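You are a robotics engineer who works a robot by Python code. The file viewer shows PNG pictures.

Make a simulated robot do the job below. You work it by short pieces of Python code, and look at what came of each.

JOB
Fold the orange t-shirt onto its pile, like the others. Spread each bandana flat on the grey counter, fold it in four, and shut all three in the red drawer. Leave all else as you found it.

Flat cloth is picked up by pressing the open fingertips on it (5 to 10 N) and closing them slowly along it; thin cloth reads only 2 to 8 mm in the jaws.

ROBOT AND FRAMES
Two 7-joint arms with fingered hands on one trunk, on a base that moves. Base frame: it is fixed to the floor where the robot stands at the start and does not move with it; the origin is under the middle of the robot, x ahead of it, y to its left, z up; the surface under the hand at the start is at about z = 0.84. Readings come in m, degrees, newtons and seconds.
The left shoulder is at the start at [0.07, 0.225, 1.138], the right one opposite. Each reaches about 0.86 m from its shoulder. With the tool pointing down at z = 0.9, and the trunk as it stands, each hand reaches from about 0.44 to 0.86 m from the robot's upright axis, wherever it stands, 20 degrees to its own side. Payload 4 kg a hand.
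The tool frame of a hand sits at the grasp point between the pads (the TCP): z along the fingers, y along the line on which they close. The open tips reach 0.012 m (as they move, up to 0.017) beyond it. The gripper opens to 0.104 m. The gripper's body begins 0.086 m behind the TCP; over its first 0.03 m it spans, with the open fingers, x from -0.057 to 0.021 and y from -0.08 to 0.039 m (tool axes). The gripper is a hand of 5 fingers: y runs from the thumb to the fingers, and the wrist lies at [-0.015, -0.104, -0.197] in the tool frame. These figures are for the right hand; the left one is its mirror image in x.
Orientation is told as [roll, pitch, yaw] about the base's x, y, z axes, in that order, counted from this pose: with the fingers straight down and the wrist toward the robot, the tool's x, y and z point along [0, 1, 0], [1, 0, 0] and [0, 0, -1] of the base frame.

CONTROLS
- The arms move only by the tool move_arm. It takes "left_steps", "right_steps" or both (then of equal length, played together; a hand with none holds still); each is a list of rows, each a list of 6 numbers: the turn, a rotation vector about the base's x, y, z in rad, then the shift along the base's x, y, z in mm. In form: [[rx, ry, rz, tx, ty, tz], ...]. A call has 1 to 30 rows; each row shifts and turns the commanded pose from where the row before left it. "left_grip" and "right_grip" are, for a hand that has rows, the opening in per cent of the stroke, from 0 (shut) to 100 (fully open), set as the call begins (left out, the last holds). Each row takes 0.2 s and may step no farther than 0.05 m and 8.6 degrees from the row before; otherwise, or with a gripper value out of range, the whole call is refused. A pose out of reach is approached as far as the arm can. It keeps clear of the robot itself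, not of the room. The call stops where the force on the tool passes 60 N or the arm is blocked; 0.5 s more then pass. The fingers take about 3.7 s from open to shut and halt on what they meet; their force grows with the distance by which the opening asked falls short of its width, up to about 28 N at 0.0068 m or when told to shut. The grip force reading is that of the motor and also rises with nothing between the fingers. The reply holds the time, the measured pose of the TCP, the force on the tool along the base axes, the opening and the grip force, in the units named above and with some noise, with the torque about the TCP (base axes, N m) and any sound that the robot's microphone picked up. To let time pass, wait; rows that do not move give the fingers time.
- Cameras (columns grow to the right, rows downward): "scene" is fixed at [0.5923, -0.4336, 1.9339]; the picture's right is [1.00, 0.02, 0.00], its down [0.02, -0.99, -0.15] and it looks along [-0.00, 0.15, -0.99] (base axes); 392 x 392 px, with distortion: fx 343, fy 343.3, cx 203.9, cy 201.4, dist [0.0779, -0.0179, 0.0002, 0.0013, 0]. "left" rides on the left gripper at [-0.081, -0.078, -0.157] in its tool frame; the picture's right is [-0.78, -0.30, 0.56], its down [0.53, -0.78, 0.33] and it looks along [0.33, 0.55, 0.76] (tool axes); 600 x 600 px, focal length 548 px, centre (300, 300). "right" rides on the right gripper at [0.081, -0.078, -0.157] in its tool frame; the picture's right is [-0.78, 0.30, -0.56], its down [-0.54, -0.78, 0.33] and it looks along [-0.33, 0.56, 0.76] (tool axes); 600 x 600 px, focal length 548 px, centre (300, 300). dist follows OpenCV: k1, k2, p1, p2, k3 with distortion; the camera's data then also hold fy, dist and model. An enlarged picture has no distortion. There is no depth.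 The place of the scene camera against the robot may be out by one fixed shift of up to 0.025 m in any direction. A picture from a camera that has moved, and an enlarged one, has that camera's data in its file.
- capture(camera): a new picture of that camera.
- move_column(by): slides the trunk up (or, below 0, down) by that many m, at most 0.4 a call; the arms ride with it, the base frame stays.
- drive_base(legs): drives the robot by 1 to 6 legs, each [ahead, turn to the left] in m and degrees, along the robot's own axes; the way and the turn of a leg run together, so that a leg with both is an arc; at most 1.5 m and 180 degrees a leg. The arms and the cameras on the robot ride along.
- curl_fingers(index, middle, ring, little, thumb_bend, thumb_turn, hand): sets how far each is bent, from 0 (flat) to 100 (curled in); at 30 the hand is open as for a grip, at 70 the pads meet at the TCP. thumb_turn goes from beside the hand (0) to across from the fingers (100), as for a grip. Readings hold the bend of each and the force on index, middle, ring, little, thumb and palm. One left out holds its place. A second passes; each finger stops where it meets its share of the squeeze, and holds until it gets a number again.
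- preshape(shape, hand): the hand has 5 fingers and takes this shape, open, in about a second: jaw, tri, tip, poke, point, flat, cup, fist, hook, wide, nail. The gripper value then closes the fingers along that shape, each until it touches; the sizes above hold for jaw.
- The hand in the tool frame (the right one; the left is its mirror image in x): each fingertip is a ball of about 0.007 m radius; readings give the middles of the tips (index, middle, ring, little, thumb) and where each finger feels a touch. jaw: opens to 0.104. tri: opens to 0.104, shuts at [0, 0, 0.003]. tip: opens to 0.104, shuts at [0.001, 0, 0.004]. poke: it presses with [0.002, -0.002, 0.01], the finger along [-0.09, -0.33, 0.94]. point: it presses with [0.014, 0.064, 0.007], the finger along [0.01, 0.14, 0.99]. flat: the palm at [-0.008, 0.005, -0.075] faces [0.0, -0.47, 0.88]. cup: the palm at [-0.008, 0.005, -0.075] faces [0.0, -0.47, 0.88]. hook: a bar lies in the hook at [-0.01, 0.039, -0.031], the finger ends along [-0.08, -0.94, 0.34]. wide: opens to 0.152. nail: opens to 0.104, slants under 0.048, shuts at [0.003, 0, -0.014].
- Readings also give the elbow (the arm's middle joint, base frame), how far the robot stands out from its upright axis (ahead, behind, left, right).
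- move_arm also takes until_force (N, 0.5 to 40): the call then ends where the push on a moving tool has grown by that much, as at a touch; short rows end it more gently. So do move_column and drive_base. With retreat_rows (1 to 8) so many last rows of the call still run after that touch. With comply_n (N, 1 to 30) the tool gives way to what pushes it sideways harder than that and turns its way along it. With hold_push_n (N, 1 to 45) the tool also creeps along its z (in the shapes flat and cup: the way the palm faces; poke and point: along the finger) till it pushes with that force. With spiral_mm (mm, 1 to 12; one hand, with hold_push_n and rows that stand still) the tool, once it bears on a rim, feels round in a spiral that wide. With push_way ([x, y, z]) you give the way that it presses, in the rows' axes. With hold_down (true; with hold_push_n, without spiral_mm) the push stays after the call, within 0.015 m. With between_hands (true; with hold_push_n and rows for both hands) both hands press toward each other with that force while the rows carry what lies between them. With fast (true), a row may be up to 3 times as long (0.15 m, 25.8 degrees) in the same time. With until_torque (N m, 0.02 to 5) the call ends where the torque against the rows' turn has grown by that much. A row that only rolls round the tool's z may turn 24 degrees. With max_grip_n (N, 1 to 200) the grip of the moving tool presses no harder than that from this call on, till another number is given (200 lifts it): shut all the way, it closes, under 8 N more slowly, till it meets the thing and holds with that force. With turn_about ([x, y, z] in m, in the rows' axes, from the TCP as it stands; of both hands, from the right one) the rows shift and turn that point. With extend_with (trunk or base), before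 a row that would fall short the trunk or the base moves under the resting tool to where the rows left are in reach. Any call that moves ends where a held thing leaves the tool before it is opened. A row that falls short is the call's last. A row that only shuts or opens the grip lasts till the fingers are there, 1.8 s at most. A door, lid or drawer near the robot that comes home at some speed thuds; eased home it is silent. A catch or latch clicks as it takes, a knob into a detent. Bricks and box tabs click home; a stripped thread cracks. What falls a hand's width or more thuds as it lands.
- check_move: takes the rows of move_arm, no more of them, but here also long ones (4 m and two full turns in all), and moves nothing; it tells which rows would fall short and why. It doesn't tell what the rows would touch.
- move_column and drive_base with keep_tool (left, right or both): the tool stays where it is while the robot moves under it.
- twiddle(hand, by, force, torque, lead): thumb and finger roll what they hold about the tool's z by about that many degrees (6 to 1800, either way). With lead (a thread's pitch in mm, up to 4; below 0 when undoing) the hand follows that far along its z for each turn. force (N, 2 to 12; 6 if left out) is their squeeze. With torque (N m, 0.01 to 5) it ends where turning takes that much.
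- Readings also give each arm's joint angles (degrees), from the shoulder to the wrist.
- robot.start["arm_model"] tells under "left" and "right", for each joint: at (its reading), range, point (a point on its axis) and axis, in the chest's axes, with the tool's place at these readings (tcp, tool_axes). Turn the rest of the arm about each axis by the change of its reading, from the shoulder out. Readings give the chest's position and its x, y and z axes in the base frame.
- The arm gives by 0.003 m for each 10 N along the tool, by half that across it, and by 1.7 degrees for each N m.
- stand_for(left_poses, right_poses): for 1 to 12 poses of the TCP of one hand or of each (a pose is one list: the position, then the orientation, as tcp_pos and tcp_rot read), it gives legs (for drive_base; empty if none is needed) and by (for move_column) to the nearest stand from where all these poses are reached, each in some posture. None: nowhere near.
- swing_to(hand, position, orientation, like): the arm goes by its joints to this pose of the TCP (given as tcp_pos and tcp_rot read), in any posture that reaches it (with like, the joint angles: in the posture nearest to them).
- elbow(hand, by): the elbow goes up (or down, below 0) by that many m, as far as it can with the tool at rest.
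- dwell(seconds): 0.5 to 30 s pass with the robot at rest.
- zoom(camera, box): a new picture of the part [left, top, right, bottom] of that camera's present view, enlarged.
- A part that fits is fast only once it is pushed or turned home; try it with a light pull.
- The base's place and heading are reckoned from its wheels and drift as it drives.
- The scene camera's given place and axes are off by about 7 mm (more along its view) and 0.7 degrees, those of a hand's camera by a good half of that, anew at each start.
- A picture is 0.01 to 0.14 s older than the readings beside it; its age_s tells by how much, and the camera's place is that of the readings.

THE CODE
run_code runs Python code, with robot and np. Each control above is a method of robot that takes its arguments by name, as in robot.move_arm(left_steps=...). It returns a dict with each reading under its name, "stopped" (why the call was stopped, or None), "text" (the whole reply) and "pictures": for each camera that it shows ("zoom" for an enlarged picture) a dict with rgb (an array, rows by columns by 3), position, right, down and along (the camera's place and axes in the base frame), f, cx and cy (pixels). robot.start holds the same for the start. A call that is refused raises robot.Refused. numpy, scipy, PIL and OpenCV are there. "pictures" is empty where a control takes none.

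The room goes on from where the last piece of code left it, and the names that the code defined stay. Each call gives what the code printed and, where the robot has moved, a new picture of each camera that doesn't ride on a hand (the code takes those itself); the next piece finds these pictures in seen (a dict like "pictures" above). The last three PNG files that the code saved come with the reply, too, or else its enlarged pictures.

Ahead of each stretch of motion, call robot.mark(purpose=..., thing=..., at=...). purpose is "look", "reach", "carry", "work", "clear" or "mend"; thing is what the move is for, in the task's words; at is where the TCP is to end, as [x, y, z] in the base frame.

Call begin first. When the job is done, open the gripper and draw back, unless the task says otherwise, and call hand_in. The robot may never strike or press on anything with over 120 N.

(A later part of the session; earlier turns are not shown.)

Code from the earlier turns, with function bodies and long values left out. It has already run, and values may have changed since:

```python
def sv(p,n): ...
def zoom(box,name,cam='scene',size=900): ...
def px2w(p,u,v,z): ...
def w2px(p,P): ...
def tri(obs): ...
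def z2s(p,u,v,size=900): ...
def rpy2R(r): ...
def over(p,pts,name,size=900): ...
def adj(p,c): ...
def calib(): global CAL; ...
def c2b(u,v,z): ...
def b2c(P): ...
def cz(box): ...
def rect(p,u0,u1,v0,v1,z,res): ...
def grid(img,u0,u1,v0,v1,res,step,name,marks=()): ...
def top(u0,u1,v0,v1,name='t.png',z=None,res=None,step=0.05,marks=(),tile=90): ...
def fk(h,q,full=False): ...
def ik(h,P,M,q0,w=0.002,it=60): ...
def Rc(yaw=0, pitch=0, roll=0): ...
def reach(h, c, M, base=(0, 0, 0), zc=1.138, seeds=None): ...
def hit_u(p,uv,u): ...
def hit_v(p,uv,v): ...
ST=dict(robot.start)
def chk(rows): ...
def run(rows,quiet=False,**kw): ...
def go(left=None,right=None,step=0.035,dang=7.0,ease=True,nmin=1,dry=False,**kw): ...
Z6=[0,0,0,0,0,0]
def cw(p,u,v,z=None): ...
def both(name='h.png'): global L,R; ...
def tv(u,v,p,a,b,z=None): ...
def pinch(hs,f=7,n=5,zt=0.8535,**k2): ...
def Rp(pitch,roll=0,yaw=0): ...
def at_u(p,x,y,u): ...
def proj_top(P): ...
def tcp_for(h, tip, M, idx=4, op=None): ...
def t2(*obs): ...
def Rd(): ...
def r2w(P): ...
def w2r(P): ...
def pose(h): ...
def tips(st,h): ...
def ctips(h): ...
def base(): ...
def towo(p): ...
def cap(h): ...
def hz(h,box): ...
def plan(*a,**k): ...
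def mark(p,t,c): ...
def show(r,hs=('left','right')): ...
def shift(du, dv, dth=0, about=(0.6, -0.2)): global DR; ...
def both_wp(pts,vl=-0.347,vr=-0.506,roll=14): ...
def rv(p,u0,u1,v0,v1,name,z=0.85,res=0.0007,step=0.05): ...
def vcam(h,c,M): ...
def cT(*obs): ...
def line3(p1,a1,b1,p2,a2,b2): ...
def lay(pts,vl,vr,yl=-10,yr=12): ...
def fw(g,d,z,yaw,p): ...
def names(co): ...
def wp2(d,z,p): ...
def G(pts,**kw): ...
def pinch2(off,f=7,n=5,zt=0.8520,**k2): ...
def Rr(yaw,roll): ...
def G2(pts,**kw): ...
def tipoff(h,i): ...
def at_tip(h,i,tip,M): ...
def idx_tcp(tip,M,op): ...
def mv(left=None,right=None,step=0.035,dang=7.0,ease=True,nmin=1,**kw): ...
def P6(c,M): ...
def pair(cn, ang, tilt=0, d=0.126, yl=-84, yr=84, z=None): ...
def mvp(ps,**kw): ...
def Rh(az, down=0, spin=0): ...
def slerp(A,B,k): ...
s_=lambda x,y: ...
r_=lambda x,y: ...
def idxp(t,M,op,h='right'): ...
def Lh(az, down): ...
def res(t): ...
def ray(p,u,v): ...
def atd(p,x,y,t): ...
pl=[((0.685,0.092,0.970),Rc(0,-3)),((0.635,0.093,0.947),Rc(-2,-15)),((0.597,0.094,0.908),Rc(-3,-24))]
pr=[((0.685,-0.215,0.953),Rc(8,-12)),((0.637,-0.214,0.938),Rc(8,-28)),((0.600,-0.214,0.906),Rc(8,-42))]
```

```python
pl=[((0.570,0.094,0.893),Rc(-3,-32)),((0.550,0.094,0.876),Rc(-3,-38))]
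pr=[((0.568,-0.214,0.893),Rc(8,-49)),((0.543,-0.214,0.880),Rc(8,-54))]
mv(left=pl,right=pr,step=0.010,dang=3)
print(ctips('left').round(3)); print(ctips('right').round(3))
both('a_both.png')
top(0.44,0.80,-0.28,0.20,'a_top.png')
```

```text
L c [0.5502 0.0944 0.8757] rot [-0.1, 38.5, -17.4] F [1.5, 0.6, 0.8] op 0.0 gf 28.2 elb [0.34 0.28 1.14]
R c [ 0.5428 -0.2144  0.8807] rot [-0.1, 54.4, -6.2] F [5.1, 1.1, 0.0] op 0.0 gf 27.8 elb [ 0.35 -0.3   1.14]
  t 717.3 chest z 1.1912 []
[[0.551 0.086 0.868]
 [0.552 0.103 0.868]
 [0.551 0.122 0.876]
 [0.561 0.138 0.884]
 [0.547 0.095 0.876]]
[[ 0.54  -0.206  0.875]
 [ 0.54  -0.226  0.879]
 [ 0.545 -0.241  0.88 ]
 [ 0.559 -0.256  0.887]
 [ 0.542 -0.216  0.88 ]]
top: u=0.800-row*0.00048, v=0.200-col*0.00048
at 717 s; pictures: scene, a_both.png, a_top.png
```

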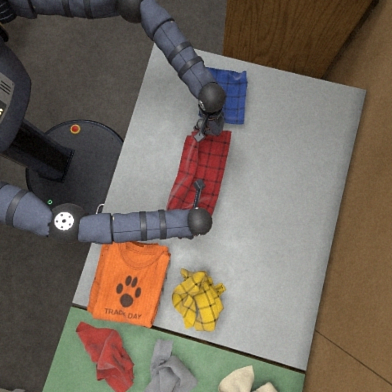

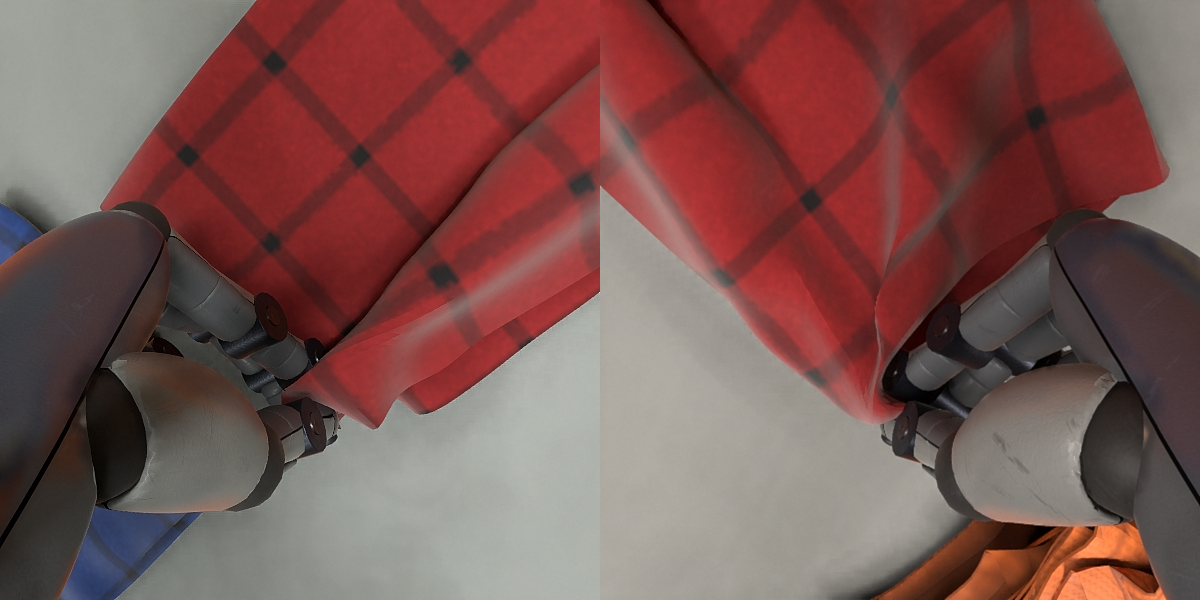

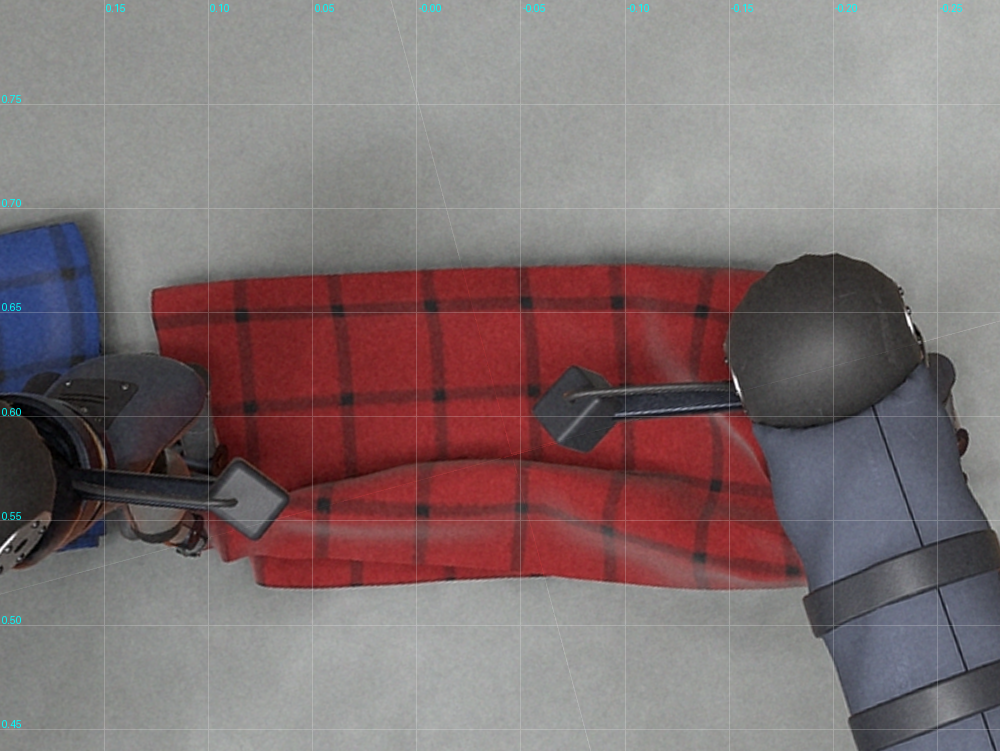

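```python
mark('mend','red bandana',(0.583,0.094,0.876))
pl=[((0.60,0.094,0.922),Rc(-3,-24)),((0.66,0.093,0.960),Rc(-1,-8)),((0.725,0.092,0.970),Rc(0,8))]
pr=[((0.60,-0.214,0.918),Rc(8,-40)),((0.66,-0.215,0.945),Rc(8,-20)),((0.722,-0.215,0.947),Rc(8,0))]
mv(left=pl,right=pr,step=0.02,dang=5)
pl=[((0.685,0.092,0.968),Rc(0,-3)),((0.635,0.093,0.945),Rc(-2,-16)),((0.600,0.094,0.907),Rc(-3,-28)),((0.583,0.094,0.876),Rc(-3,-34))]
pr=[((0.683,-0.215,0.951),Rc(8,-14)),((0.635,-0.214,0.936),Rc(8,-30)),((0.598,-0.214,0.906),Rc(8,-42)),((0.577,-0.214,0.880),Rc(8,-47))]
mv(left=pl,right=pr,step=0.016,dang=4)
both('a_both.png')
top(0.44,0.80,-0.28,0.20,'a_top.png')
```

```text
L c [0.7258 0.092  0.9702] rot [0.3, -8.1, -14.5] F [1.6, -0.1, -1.0] op 0.0 gf 27.4 elb [0.34 0.28 1.17]
R c [ 0.7226 -0.2133  0.9467] rot [0.2, -0.1, -6.2] F [0.3, -1.0, -0.8] op 0.0 gf 28.2 elb [ 0.34 -0.38  1.18]
  t 720.7 chest z 1.1935 []
L c [0.5818 0.0941 0.8758] rot [-0.1, 33.8, -17.0] F [1.2, -0.8, 2.3] op 0.0 gf 27.9 elb [0.34 0.27 1.14]
R c [ 0.576  -0.2143  0.8799] rot [-0.5, 46.8, -6.5] F [2.4, 1.1, 0.2] op 0.0 gf 27.9 elb [ 0.35 -0.29  1.14]
  t 724.2 chest z 1.1922 []
top: u=0.800-row*0.00048, v=0.200-col*0.00048
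at 724 s; pictures: scene, a_both.png, a_top.png
```

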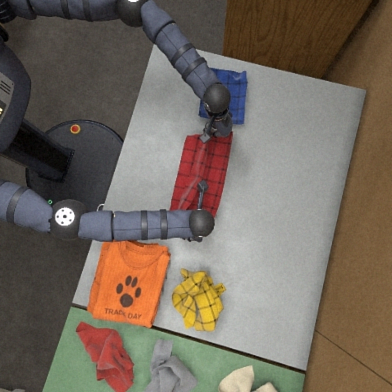

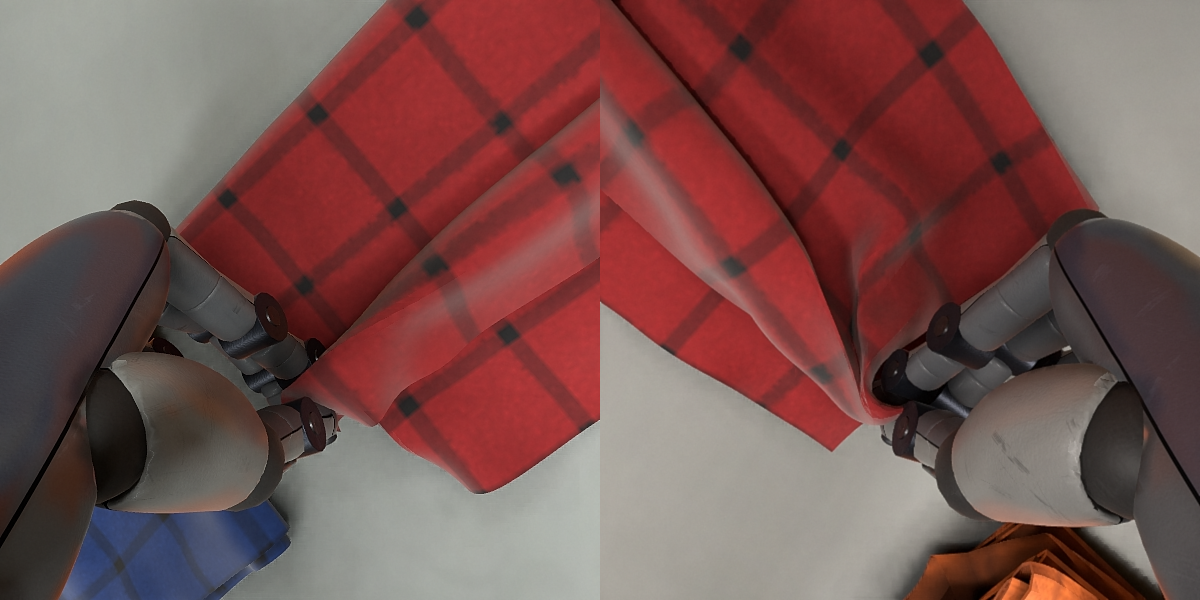

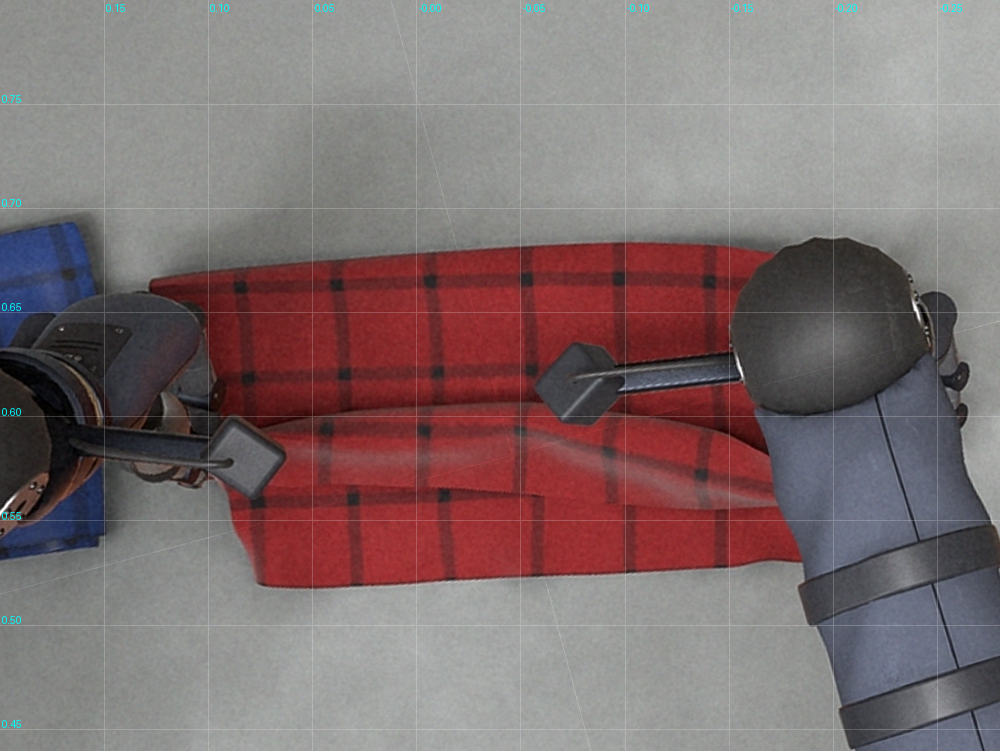

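```python
mv(left=[((0.562,0.094,0.873),Rc(-3,-38))],right=[((0.555,-0.214,0.877),Rc(8,-52))],step=0.008,dang=3)
mark('clear','red bandana',(0.535,0.115,0.93))
mv(left=[((0.550,0.097,0.877),Rc(-3,-38))],right=[((0.545,-0.217,0.882),Rc(8,-52))],nmin=6,ease=False,left_grip=30,right_grip=30)
both('a_b0.png')
mv(left=[((0.545,0.118,0.895),Rc(-3,-32)),((0.54,0.115,0.935),Rc(-3,-15))],right=[((0.54,-0.232,0.905),Rc(8,-44)),((0.535,-0.225,0.945),Rc(8,-20))],step=0.015,dang=6)
both('a_both.png')
top(0.44,0.80,-0.28,0.20,'a_top.png')
```

```text
L c [0.5622 0.0932 0.8734] rot [0.2, 38.1, -17.3] F [1.2, -0.7, 1.7] op 0.0 gf 28.2 elb [0.34 0.27 1.14]
R c [ 0.5555 -0.2149  0.8768] rot [0.0, 52.0, -6.3] F [3.6, 0.6, 0.5] op 0.0 gf 27.9 elb [ 0.35 -0.29  1.14]
  t 725.7 chest z 1.1922 []
L c [0.5504 0.0971 0.8767] rot [-0.3, 37.9, -17.6] F [0.4, 0.2, 1.4] op 0.0319 gf 0.0 elb [0.34 0.29 1.14]
R c [ 0.5453 -0.2172  0.8819] rot [-0.1, 52.0, -6.4] F [3.7, 1.6, -0.4] op 0.0324 gf 0.1 elb [ 0.35 -0.32  1.15]
  t 727.2 chest z 1.1917 []
L c [0.54   0.1154 0.9352] rot [0.0, 15.3, -17.1] F [0.5, 1.6, -1.0] op 0.0319 gf 0.1 elb [0.29 0.37 1.17]
R c [ 0.5348 -0.2247  0.9454] rot [0.2, 19.8, -6.2] F [1.6, -0.1, 0.2] op 0.0322 gf 0.0 elb [ 0.29 -0.47  1.2 ]
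  t 729.3 chest z 1.1928 []
top: u=0.800-row*0.00048, v=0.200-col*0.00048
at 729 s; pictures: scene, a_b0.png, a_both.png, a_top.png
```

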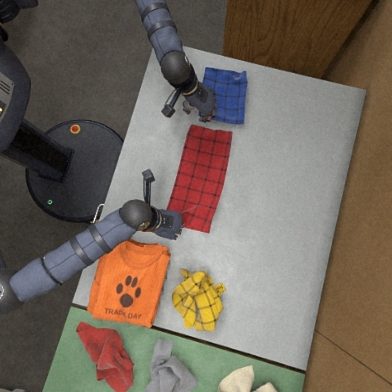

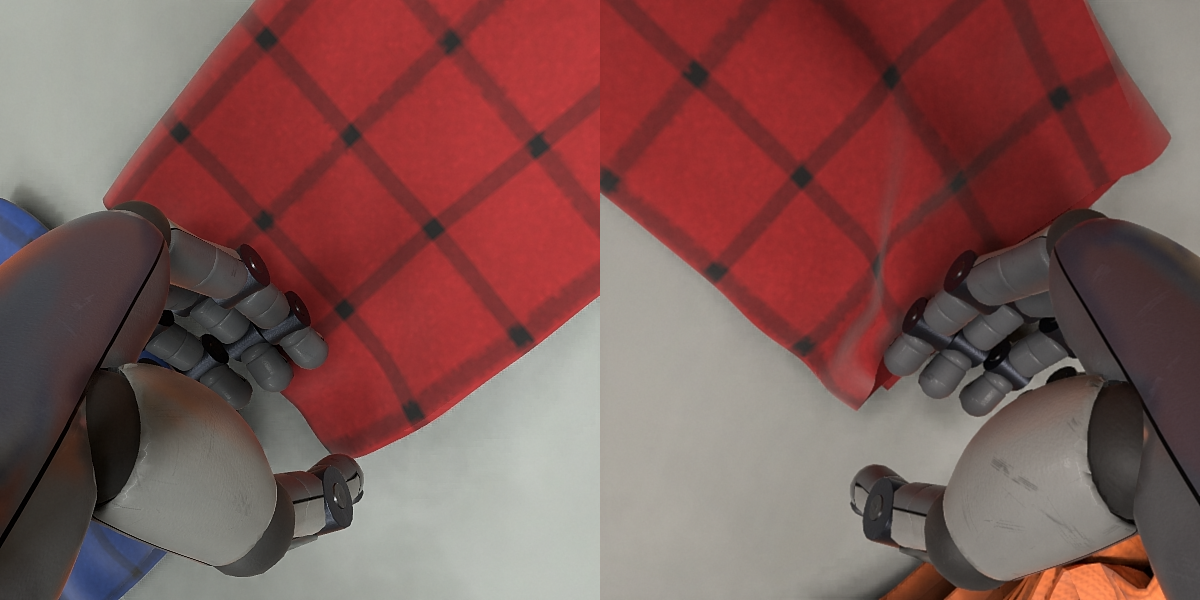

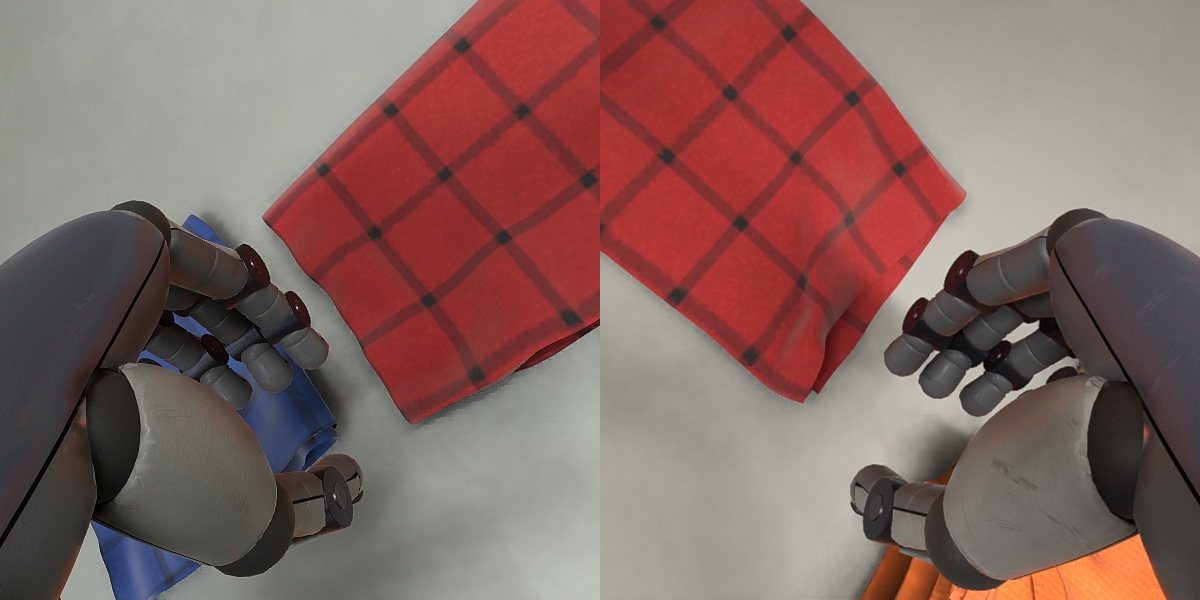

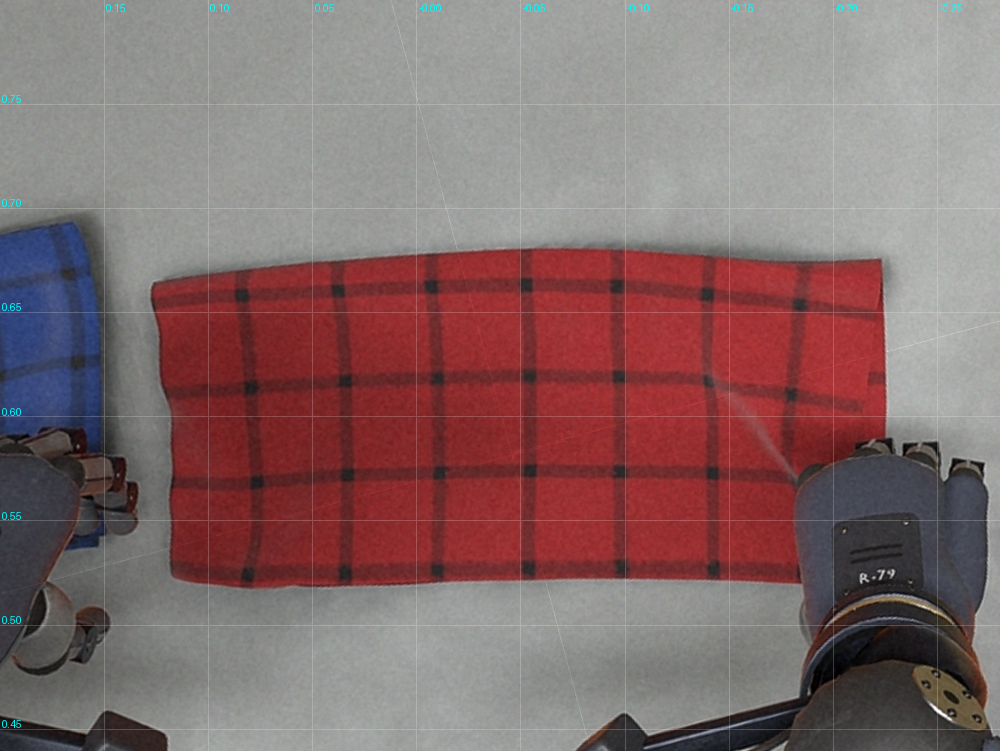

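```python
mark('reach','red bandana',(0.592,-0.048,0.856))
mv(left=[((0.57,0.04,0.925),Rc(-45,0)),((0.592,-0.048,0.885),Rc(-86,0)),((0.592,-0.048,0.867),Rc(-86,0))],
   right=[((0.47,-0.25,0.97),Rc(15,0)),((0.41,-0.27,0.985),Rc(22,8)),((0.40,-0.27,0.985),Rc(22,8))],step=0.025,left_grip=100)
def press(hs,f=5,dz=-10):
    show(robot.move_arm(**{h+'_steps':[[0,0,0,0,0,dz*0.5]]*2+[Z6]*3 for h in hs},hold_push_n=f,push_way=[0,0,-1]),hs)
    for i in range(3):
        if min(ST[h+'_ft_force'][2] for h in hs)>=f-1.5: break
        show(robot.move_arm(**{h+'_steps':[Z6]*3 for h in hs},hold_push_n=f,push_way=[0,0,-1]),hs)
press(['left'],5,-11)
print(ctips('left').round(3),ST['left_finger forces'])
both('a_both.png')
```

```text
L c [ 0.5917 -0.0485  0.8673] rot [-0.3, -0.1, -100.3] F [1.4, 1.0, 0.3] op 0.1039 gf 0.1 elb [0.34 0.23 1.1 ]
R c [ 0.4001 -0.2696  0.9849] rot [-0.2, -7.7, 7.8] F [-1.3, -1.1, -1.8] op 0.0322 gf 0.0 elb [ 0.12 -0.59  1.19]
  t 732.7 chest z 1.1922 []
L c [ 0.5922 -0.0482  0.8519] rot [-0.1, -0.3, -100.3] F [0.9, 1.2, 2.8] op 0.1039 gf 0.1 elb [0.34 0.22 1.09]
  t 734.0 chest z 1.1922 []
L c [ 0.592  -0.0489  0.8512] rot [-0.1, -0.6, -100.3] F [0.5, 1.4, 3.8] op 0.1037 gf 0.0 elb [0.34 0.22 1.09]
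  t 734.8 chest z 1.1922 []
[[ 0.59  -0.108  0.849]
 [ 0.607 -0.107  0.847]
 [ 0.625 -0.106  0.852]
 [ 0.638 -0.102  0.87 ]
 [ 0.587  0.009  0.849]] [0.0, 0.0, 0.1, 0.0, 0.1, 0.0]
at 735 s; pictures: scene, a_both.png
```

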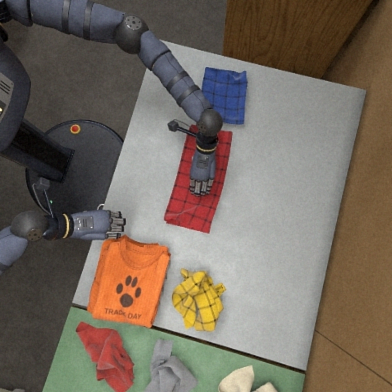

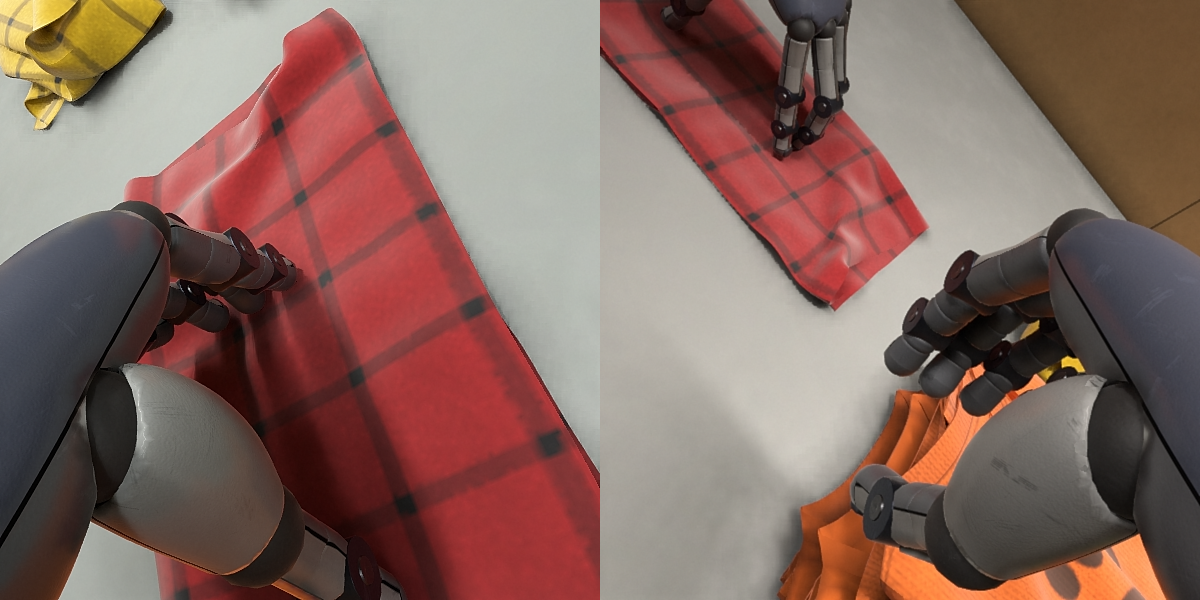

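```python
mark('work','red bandana',(0.40,-0.04,0.851))
show(robot.move_arm(left_steps=[Z6]*3,hold_push_n=6.5,push_way=[0,0,-1]),['left'])
z=pose('left')[0][2]
mv(left=[((0.578,-0.047,z),Rc(-56,0))],step=0.012,dang=4,hold_push_n=6.5,push_way=[0,0,-1])
print(ctips('left').round(3),ST['left_finger forces'])
both('a_both.png')
top(0.36,0.80,-0.28,0.20,'a_top.png')
```

```text
L c [ 0.592  -0.0487  0.8511] rot [0.1, -0.9, -100.3] F [0.6, 1.6, 6.0] op 0.1039 gf 0.0 elb [0.34 0.22 1.09]
  t 735.6 chest z 1.1922 []
L c [ 0.5783 -0.0487  0.8512] rot [0.1, -0.4, -70.6] F [1.7, -0.7, 6.3] op 0.1032 gf 0.0 elb [0.33 0.28 1.1 ]
  t 738.1 chest z 1.1922 []
[[ 0.606 -0.102  0.849]
 [ 0.621 -0.091  0.849]
 [ 0.635 -0.082  0.852]
 [ 0.646 -0.073  0.871]
 [ 0.546 -0.001  0.849]] [0.0, 0.0, 0.1, 0.0, 0.1, 0.0]
top: u=0.800-row*0.00048, v=0.200-col*0.00048
at 738 s; pictures: scene, a_both.png, a_top.png
```

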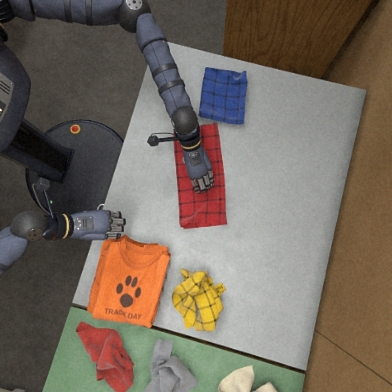

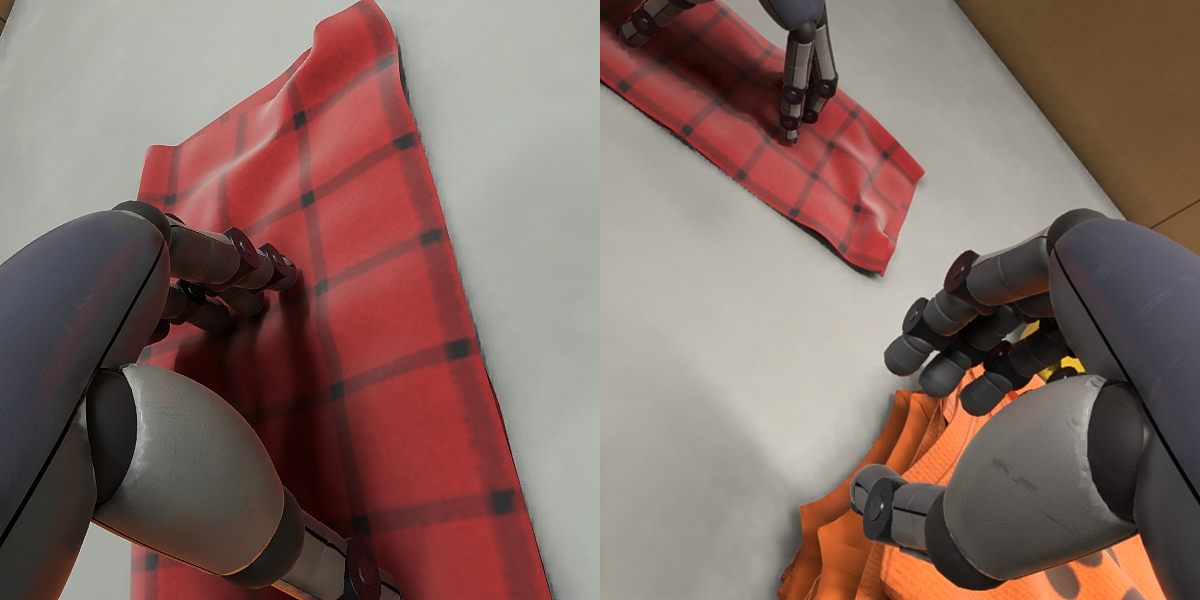

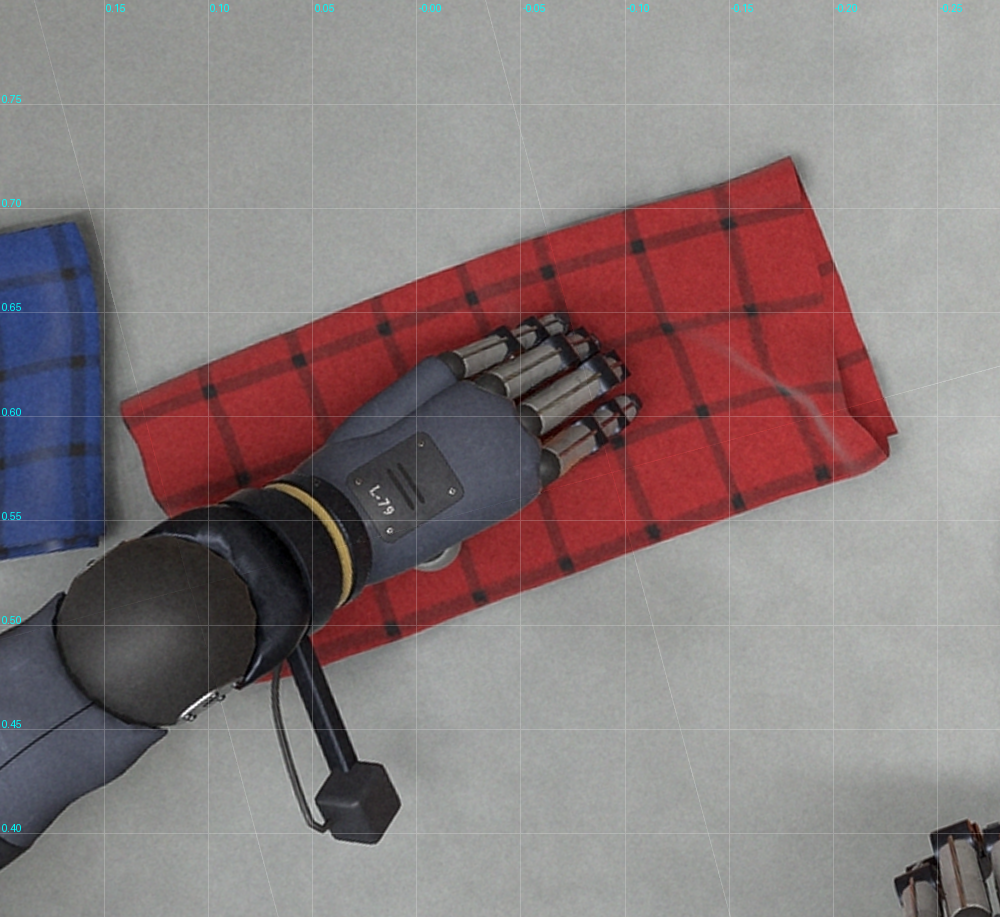

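```python
mv(left=[((0.562,-0.046,z),Rc(-28,1.3)),((0.535,-0.042,z),Rc(4,1.3))],step=0.012,dang=4,hold_push_n=7,push_way=[0,0,-1])
print(ctips('left').round(3),ST['left_finger forces'])
both('a_both.png')
top(0.32,0.80,-0.28,0.20,'a_top.png')
```

```text
L c [ 0.5356 -0.0408  0.851 ] rot [-0.2, -1.1, -10.5] F [3.1, -0.6, 8.0] op 0.0946 gf 0.0 elb [0.32 0.26 1.07]
  t 742.2 chest z 1.1922 []
[[ 0.595 -0.044  0.849]
 [ 0.594 -0.026  0.848]
 [ 0.593 -0.008  0.852]
 [ 0.59   0.006  0.871]
 [ 0.48  -0.045  0.848]] [0.0, 0.1, 0.1, 0.0, 0.0, 0.0]
top: u=0.800-row*0.00048, v=0.200-col*0.00048
at 744 s; pictures: scene, a_both.png, a_top.png
```

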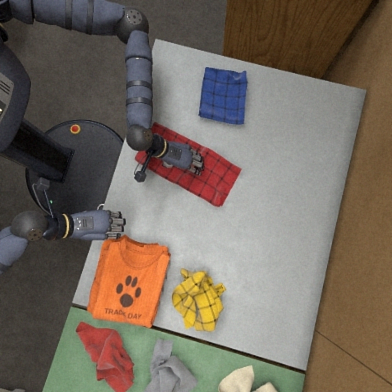

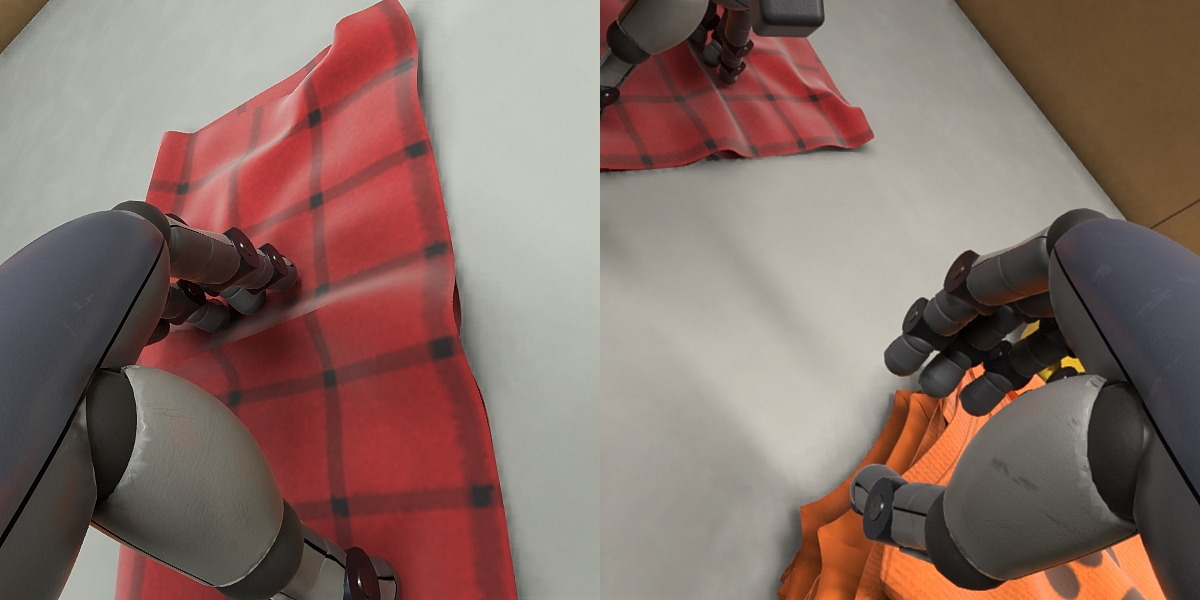

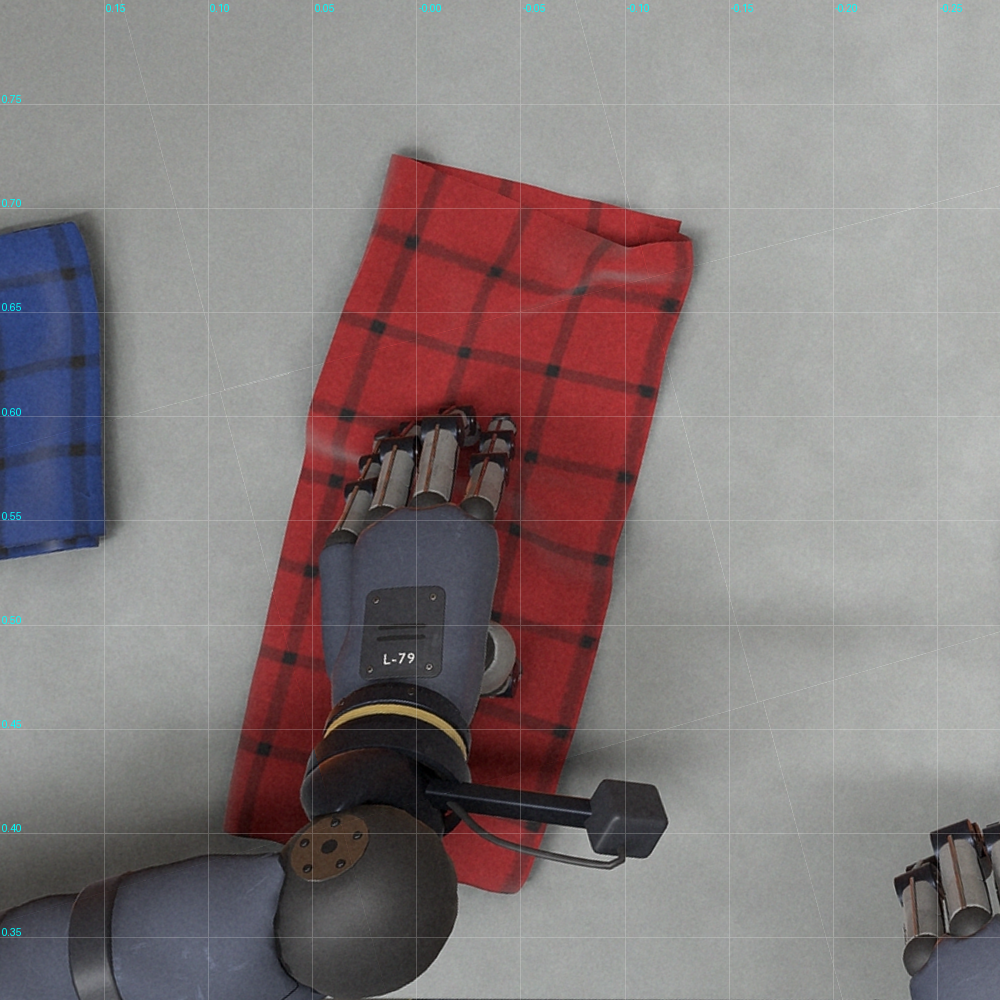

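```python
mv(left=[((0.505,-0.052,z),Rc(17,1)),((0.46,-0.058,z),Rc(19,1)),((0.385,-0.060,z),Rc(19,1))],step=0.014,dang=4,hold_push_n=6,push_way=[0,0,-1])
print(ctips('left').round(3),ST['left_finger forces'])
both('a_both.png')
top(0.20,0.68,-0.28,0.20,'a_top.png')
```

```text
L c [ 0.385  -0.0592  0.8512] rot [0.0, -0.7, 5.0] F [3.1, 1.3, 6.2] op 0.0986 gf 0.1 elb [0.3  0.23 1.02]
  t 749.0 chest z 1.1922 []
[[ 0.443 -0.046  0.849]
 [ 0.437 -0.029  0.847]
 [ 0.432 -0.013  0.852]
 [ 0.425 -0.     0.871]
 [ 0.329 -0.078  0.848]] [0.0, 0.1, 0.0, 0.0, 0.0, 0.0]
top: u=0.680-row*0.00048, v=0.200-col*0.00048
at 750 s; pictures: scene, a_both.png, a_top.png
```

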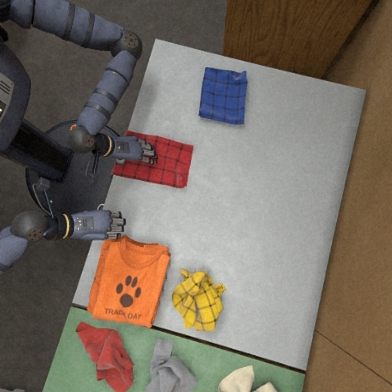

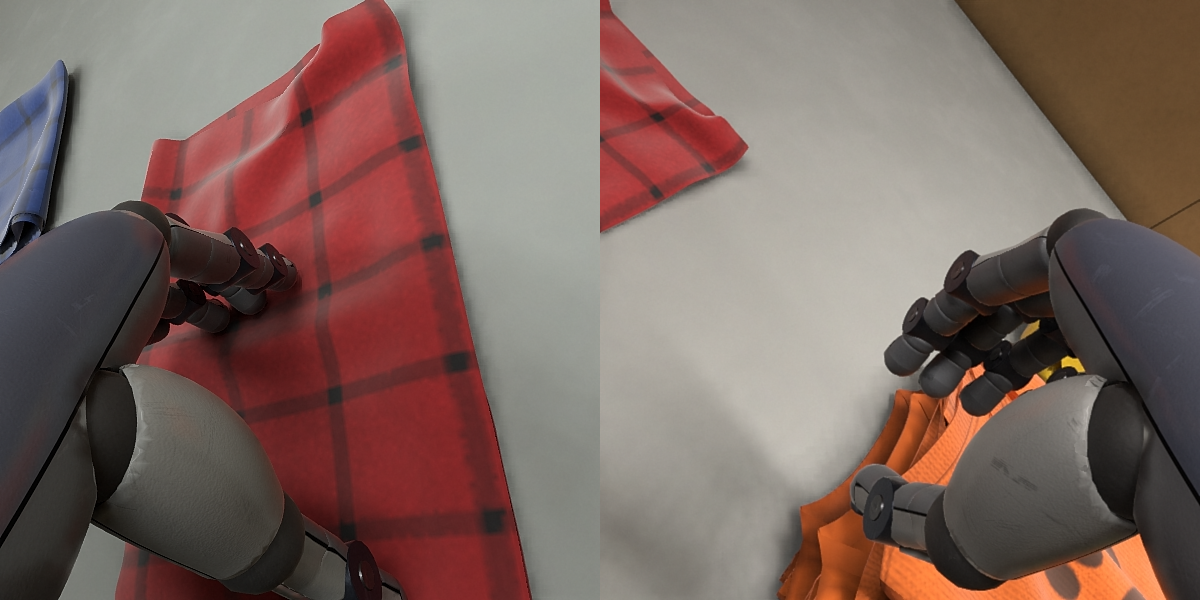

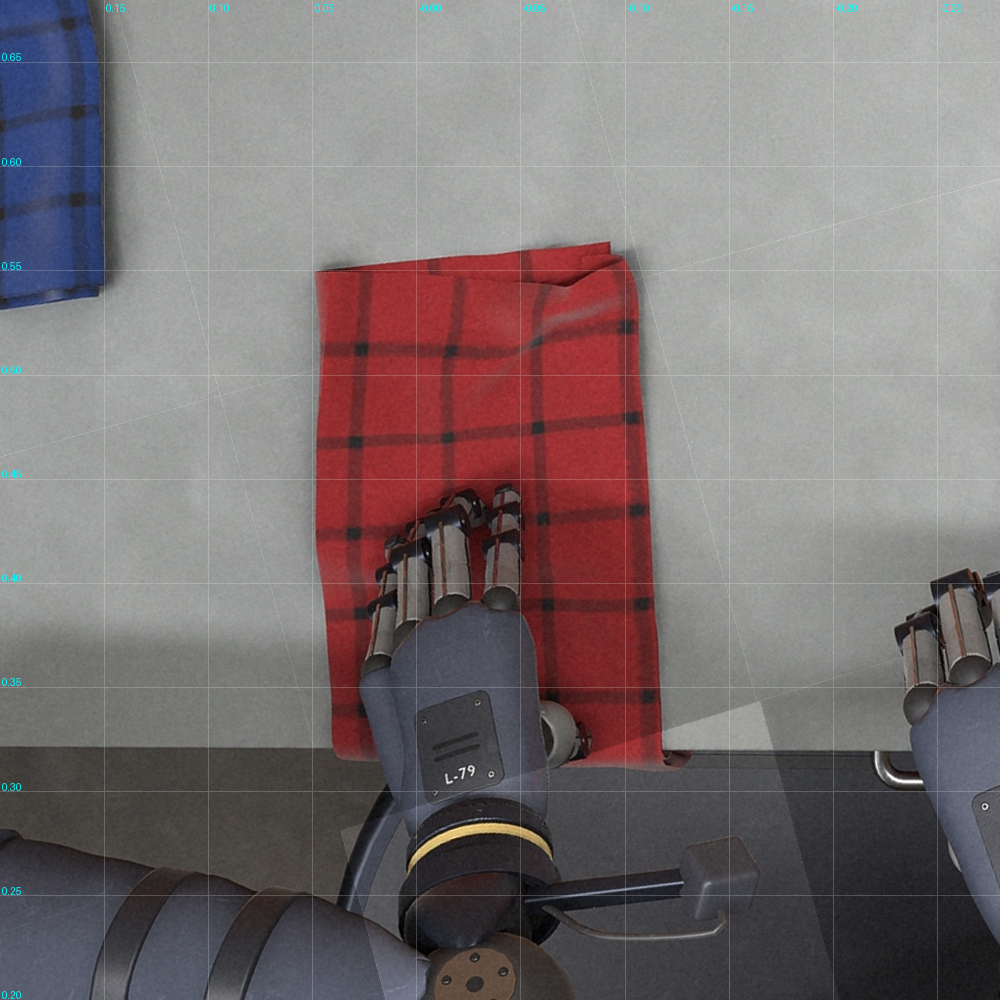

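```python
mv(left=[((0.462,-0.060,z),Rc(18,0.5))],step=0.014,dang=4,hold_push_n=6,push_way=[0,0,-1])
print(ctips('left').round(3))
top(0.24,0.68,-0.24,0.16,'a_top.png')
top(0.27,0.37,-0.15,0.07,'a_t2.png')
```

```text
L c [ 0.4608 -0.0602  0.8514] rot [0.0, -0.5, 3.7] F [-1.0, 1.7, 3.9] op 0.0989 gf 0.0 elb [0.31 0.23 1.03]
  t 752.0 chest z 1.1922 []
[[ 0.519 -0.048  0.849]
 [ 0.515 -0.03   0.848]
 [ 0.508 -0.015  0.852]
 [ 0.502 -0.002  0.871]
 [ 0.404 -0.078  0.848]]
top: u=0.680-row*0.00044, v=0.160-col*0.00044
top: u=0.370-row*0.00022, v=0.070-col*0.00022
at 753 s; pictures: scene, a_top.png, a_t2.png
```

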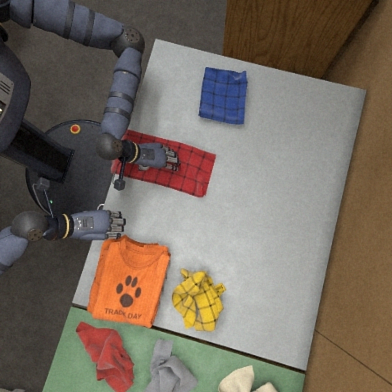

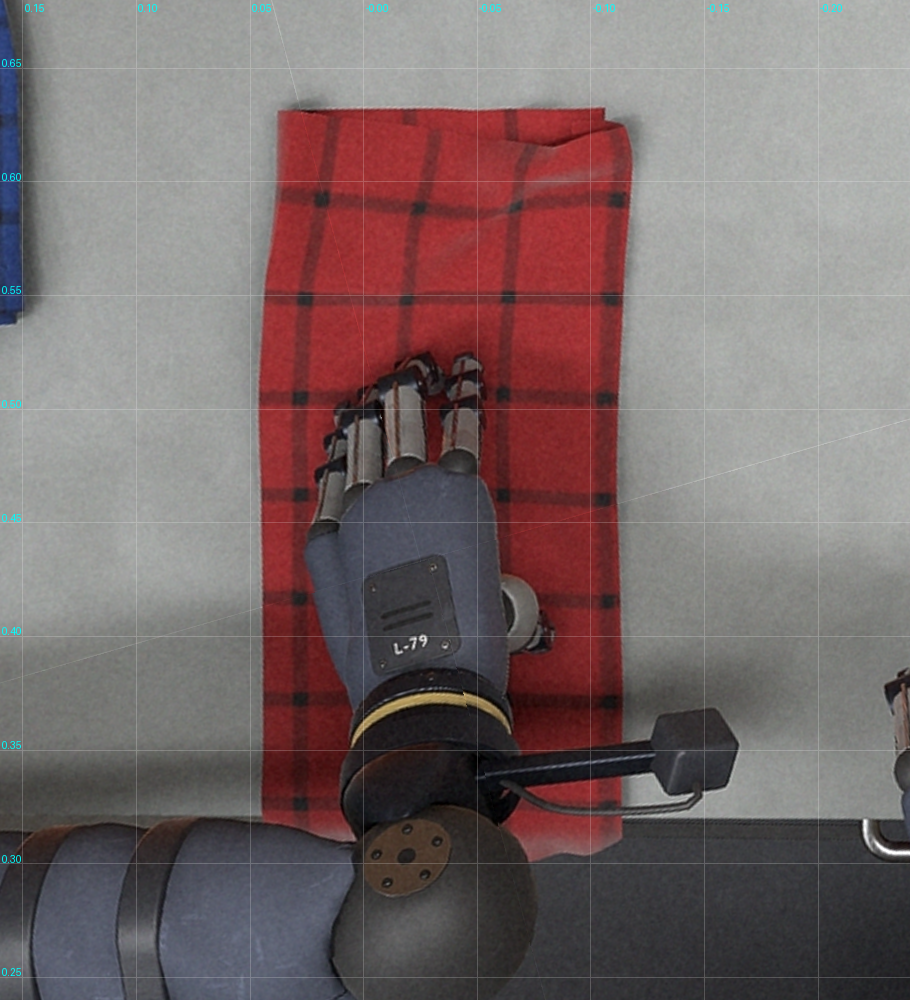

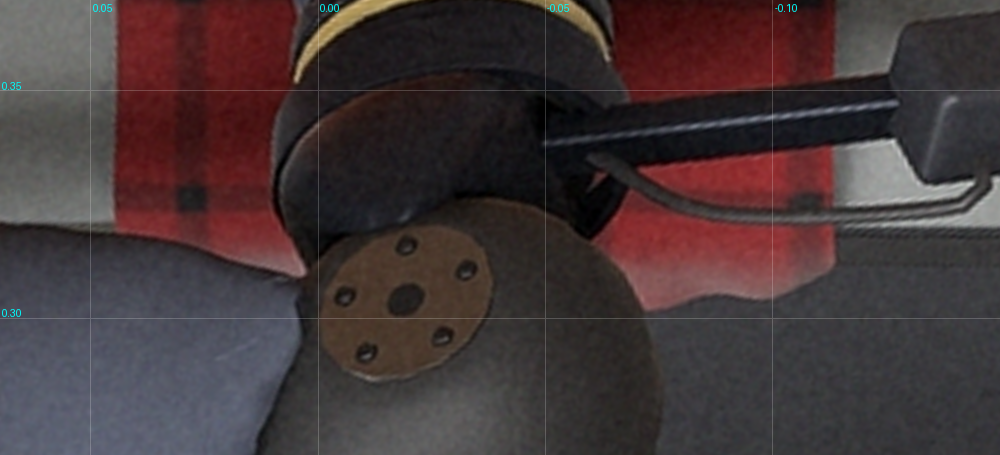

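```python
mv(left=[((0.505,-0.060,z),Rc(18,0.5))],step=0.012,dang=4,hold_push_n=6,push_way=[0,0,-1])
top(0.28,0.72,-0.24,0.16,'a_top.png')
top(0.29,0.39,-0.15,0.07,'a_t2.png')
```

```text
L c [ 0.505  -0.0604  0.8516] rot [0.1, -0.6, 3.8] F [-0.4, 1.4, 5.1] op 0.0989 gf 0.1 elb [0.32 0.22 1.04]
  t 754.3 chest z 1.1922 []
top: u=0.720-row*0.00044, v=0.160-col*0.00044
top: u=0.390-row*0.00022, v=0.070-col*0.00022
at 754 s; pictures: scene, a_top.png, a_t2.png
```

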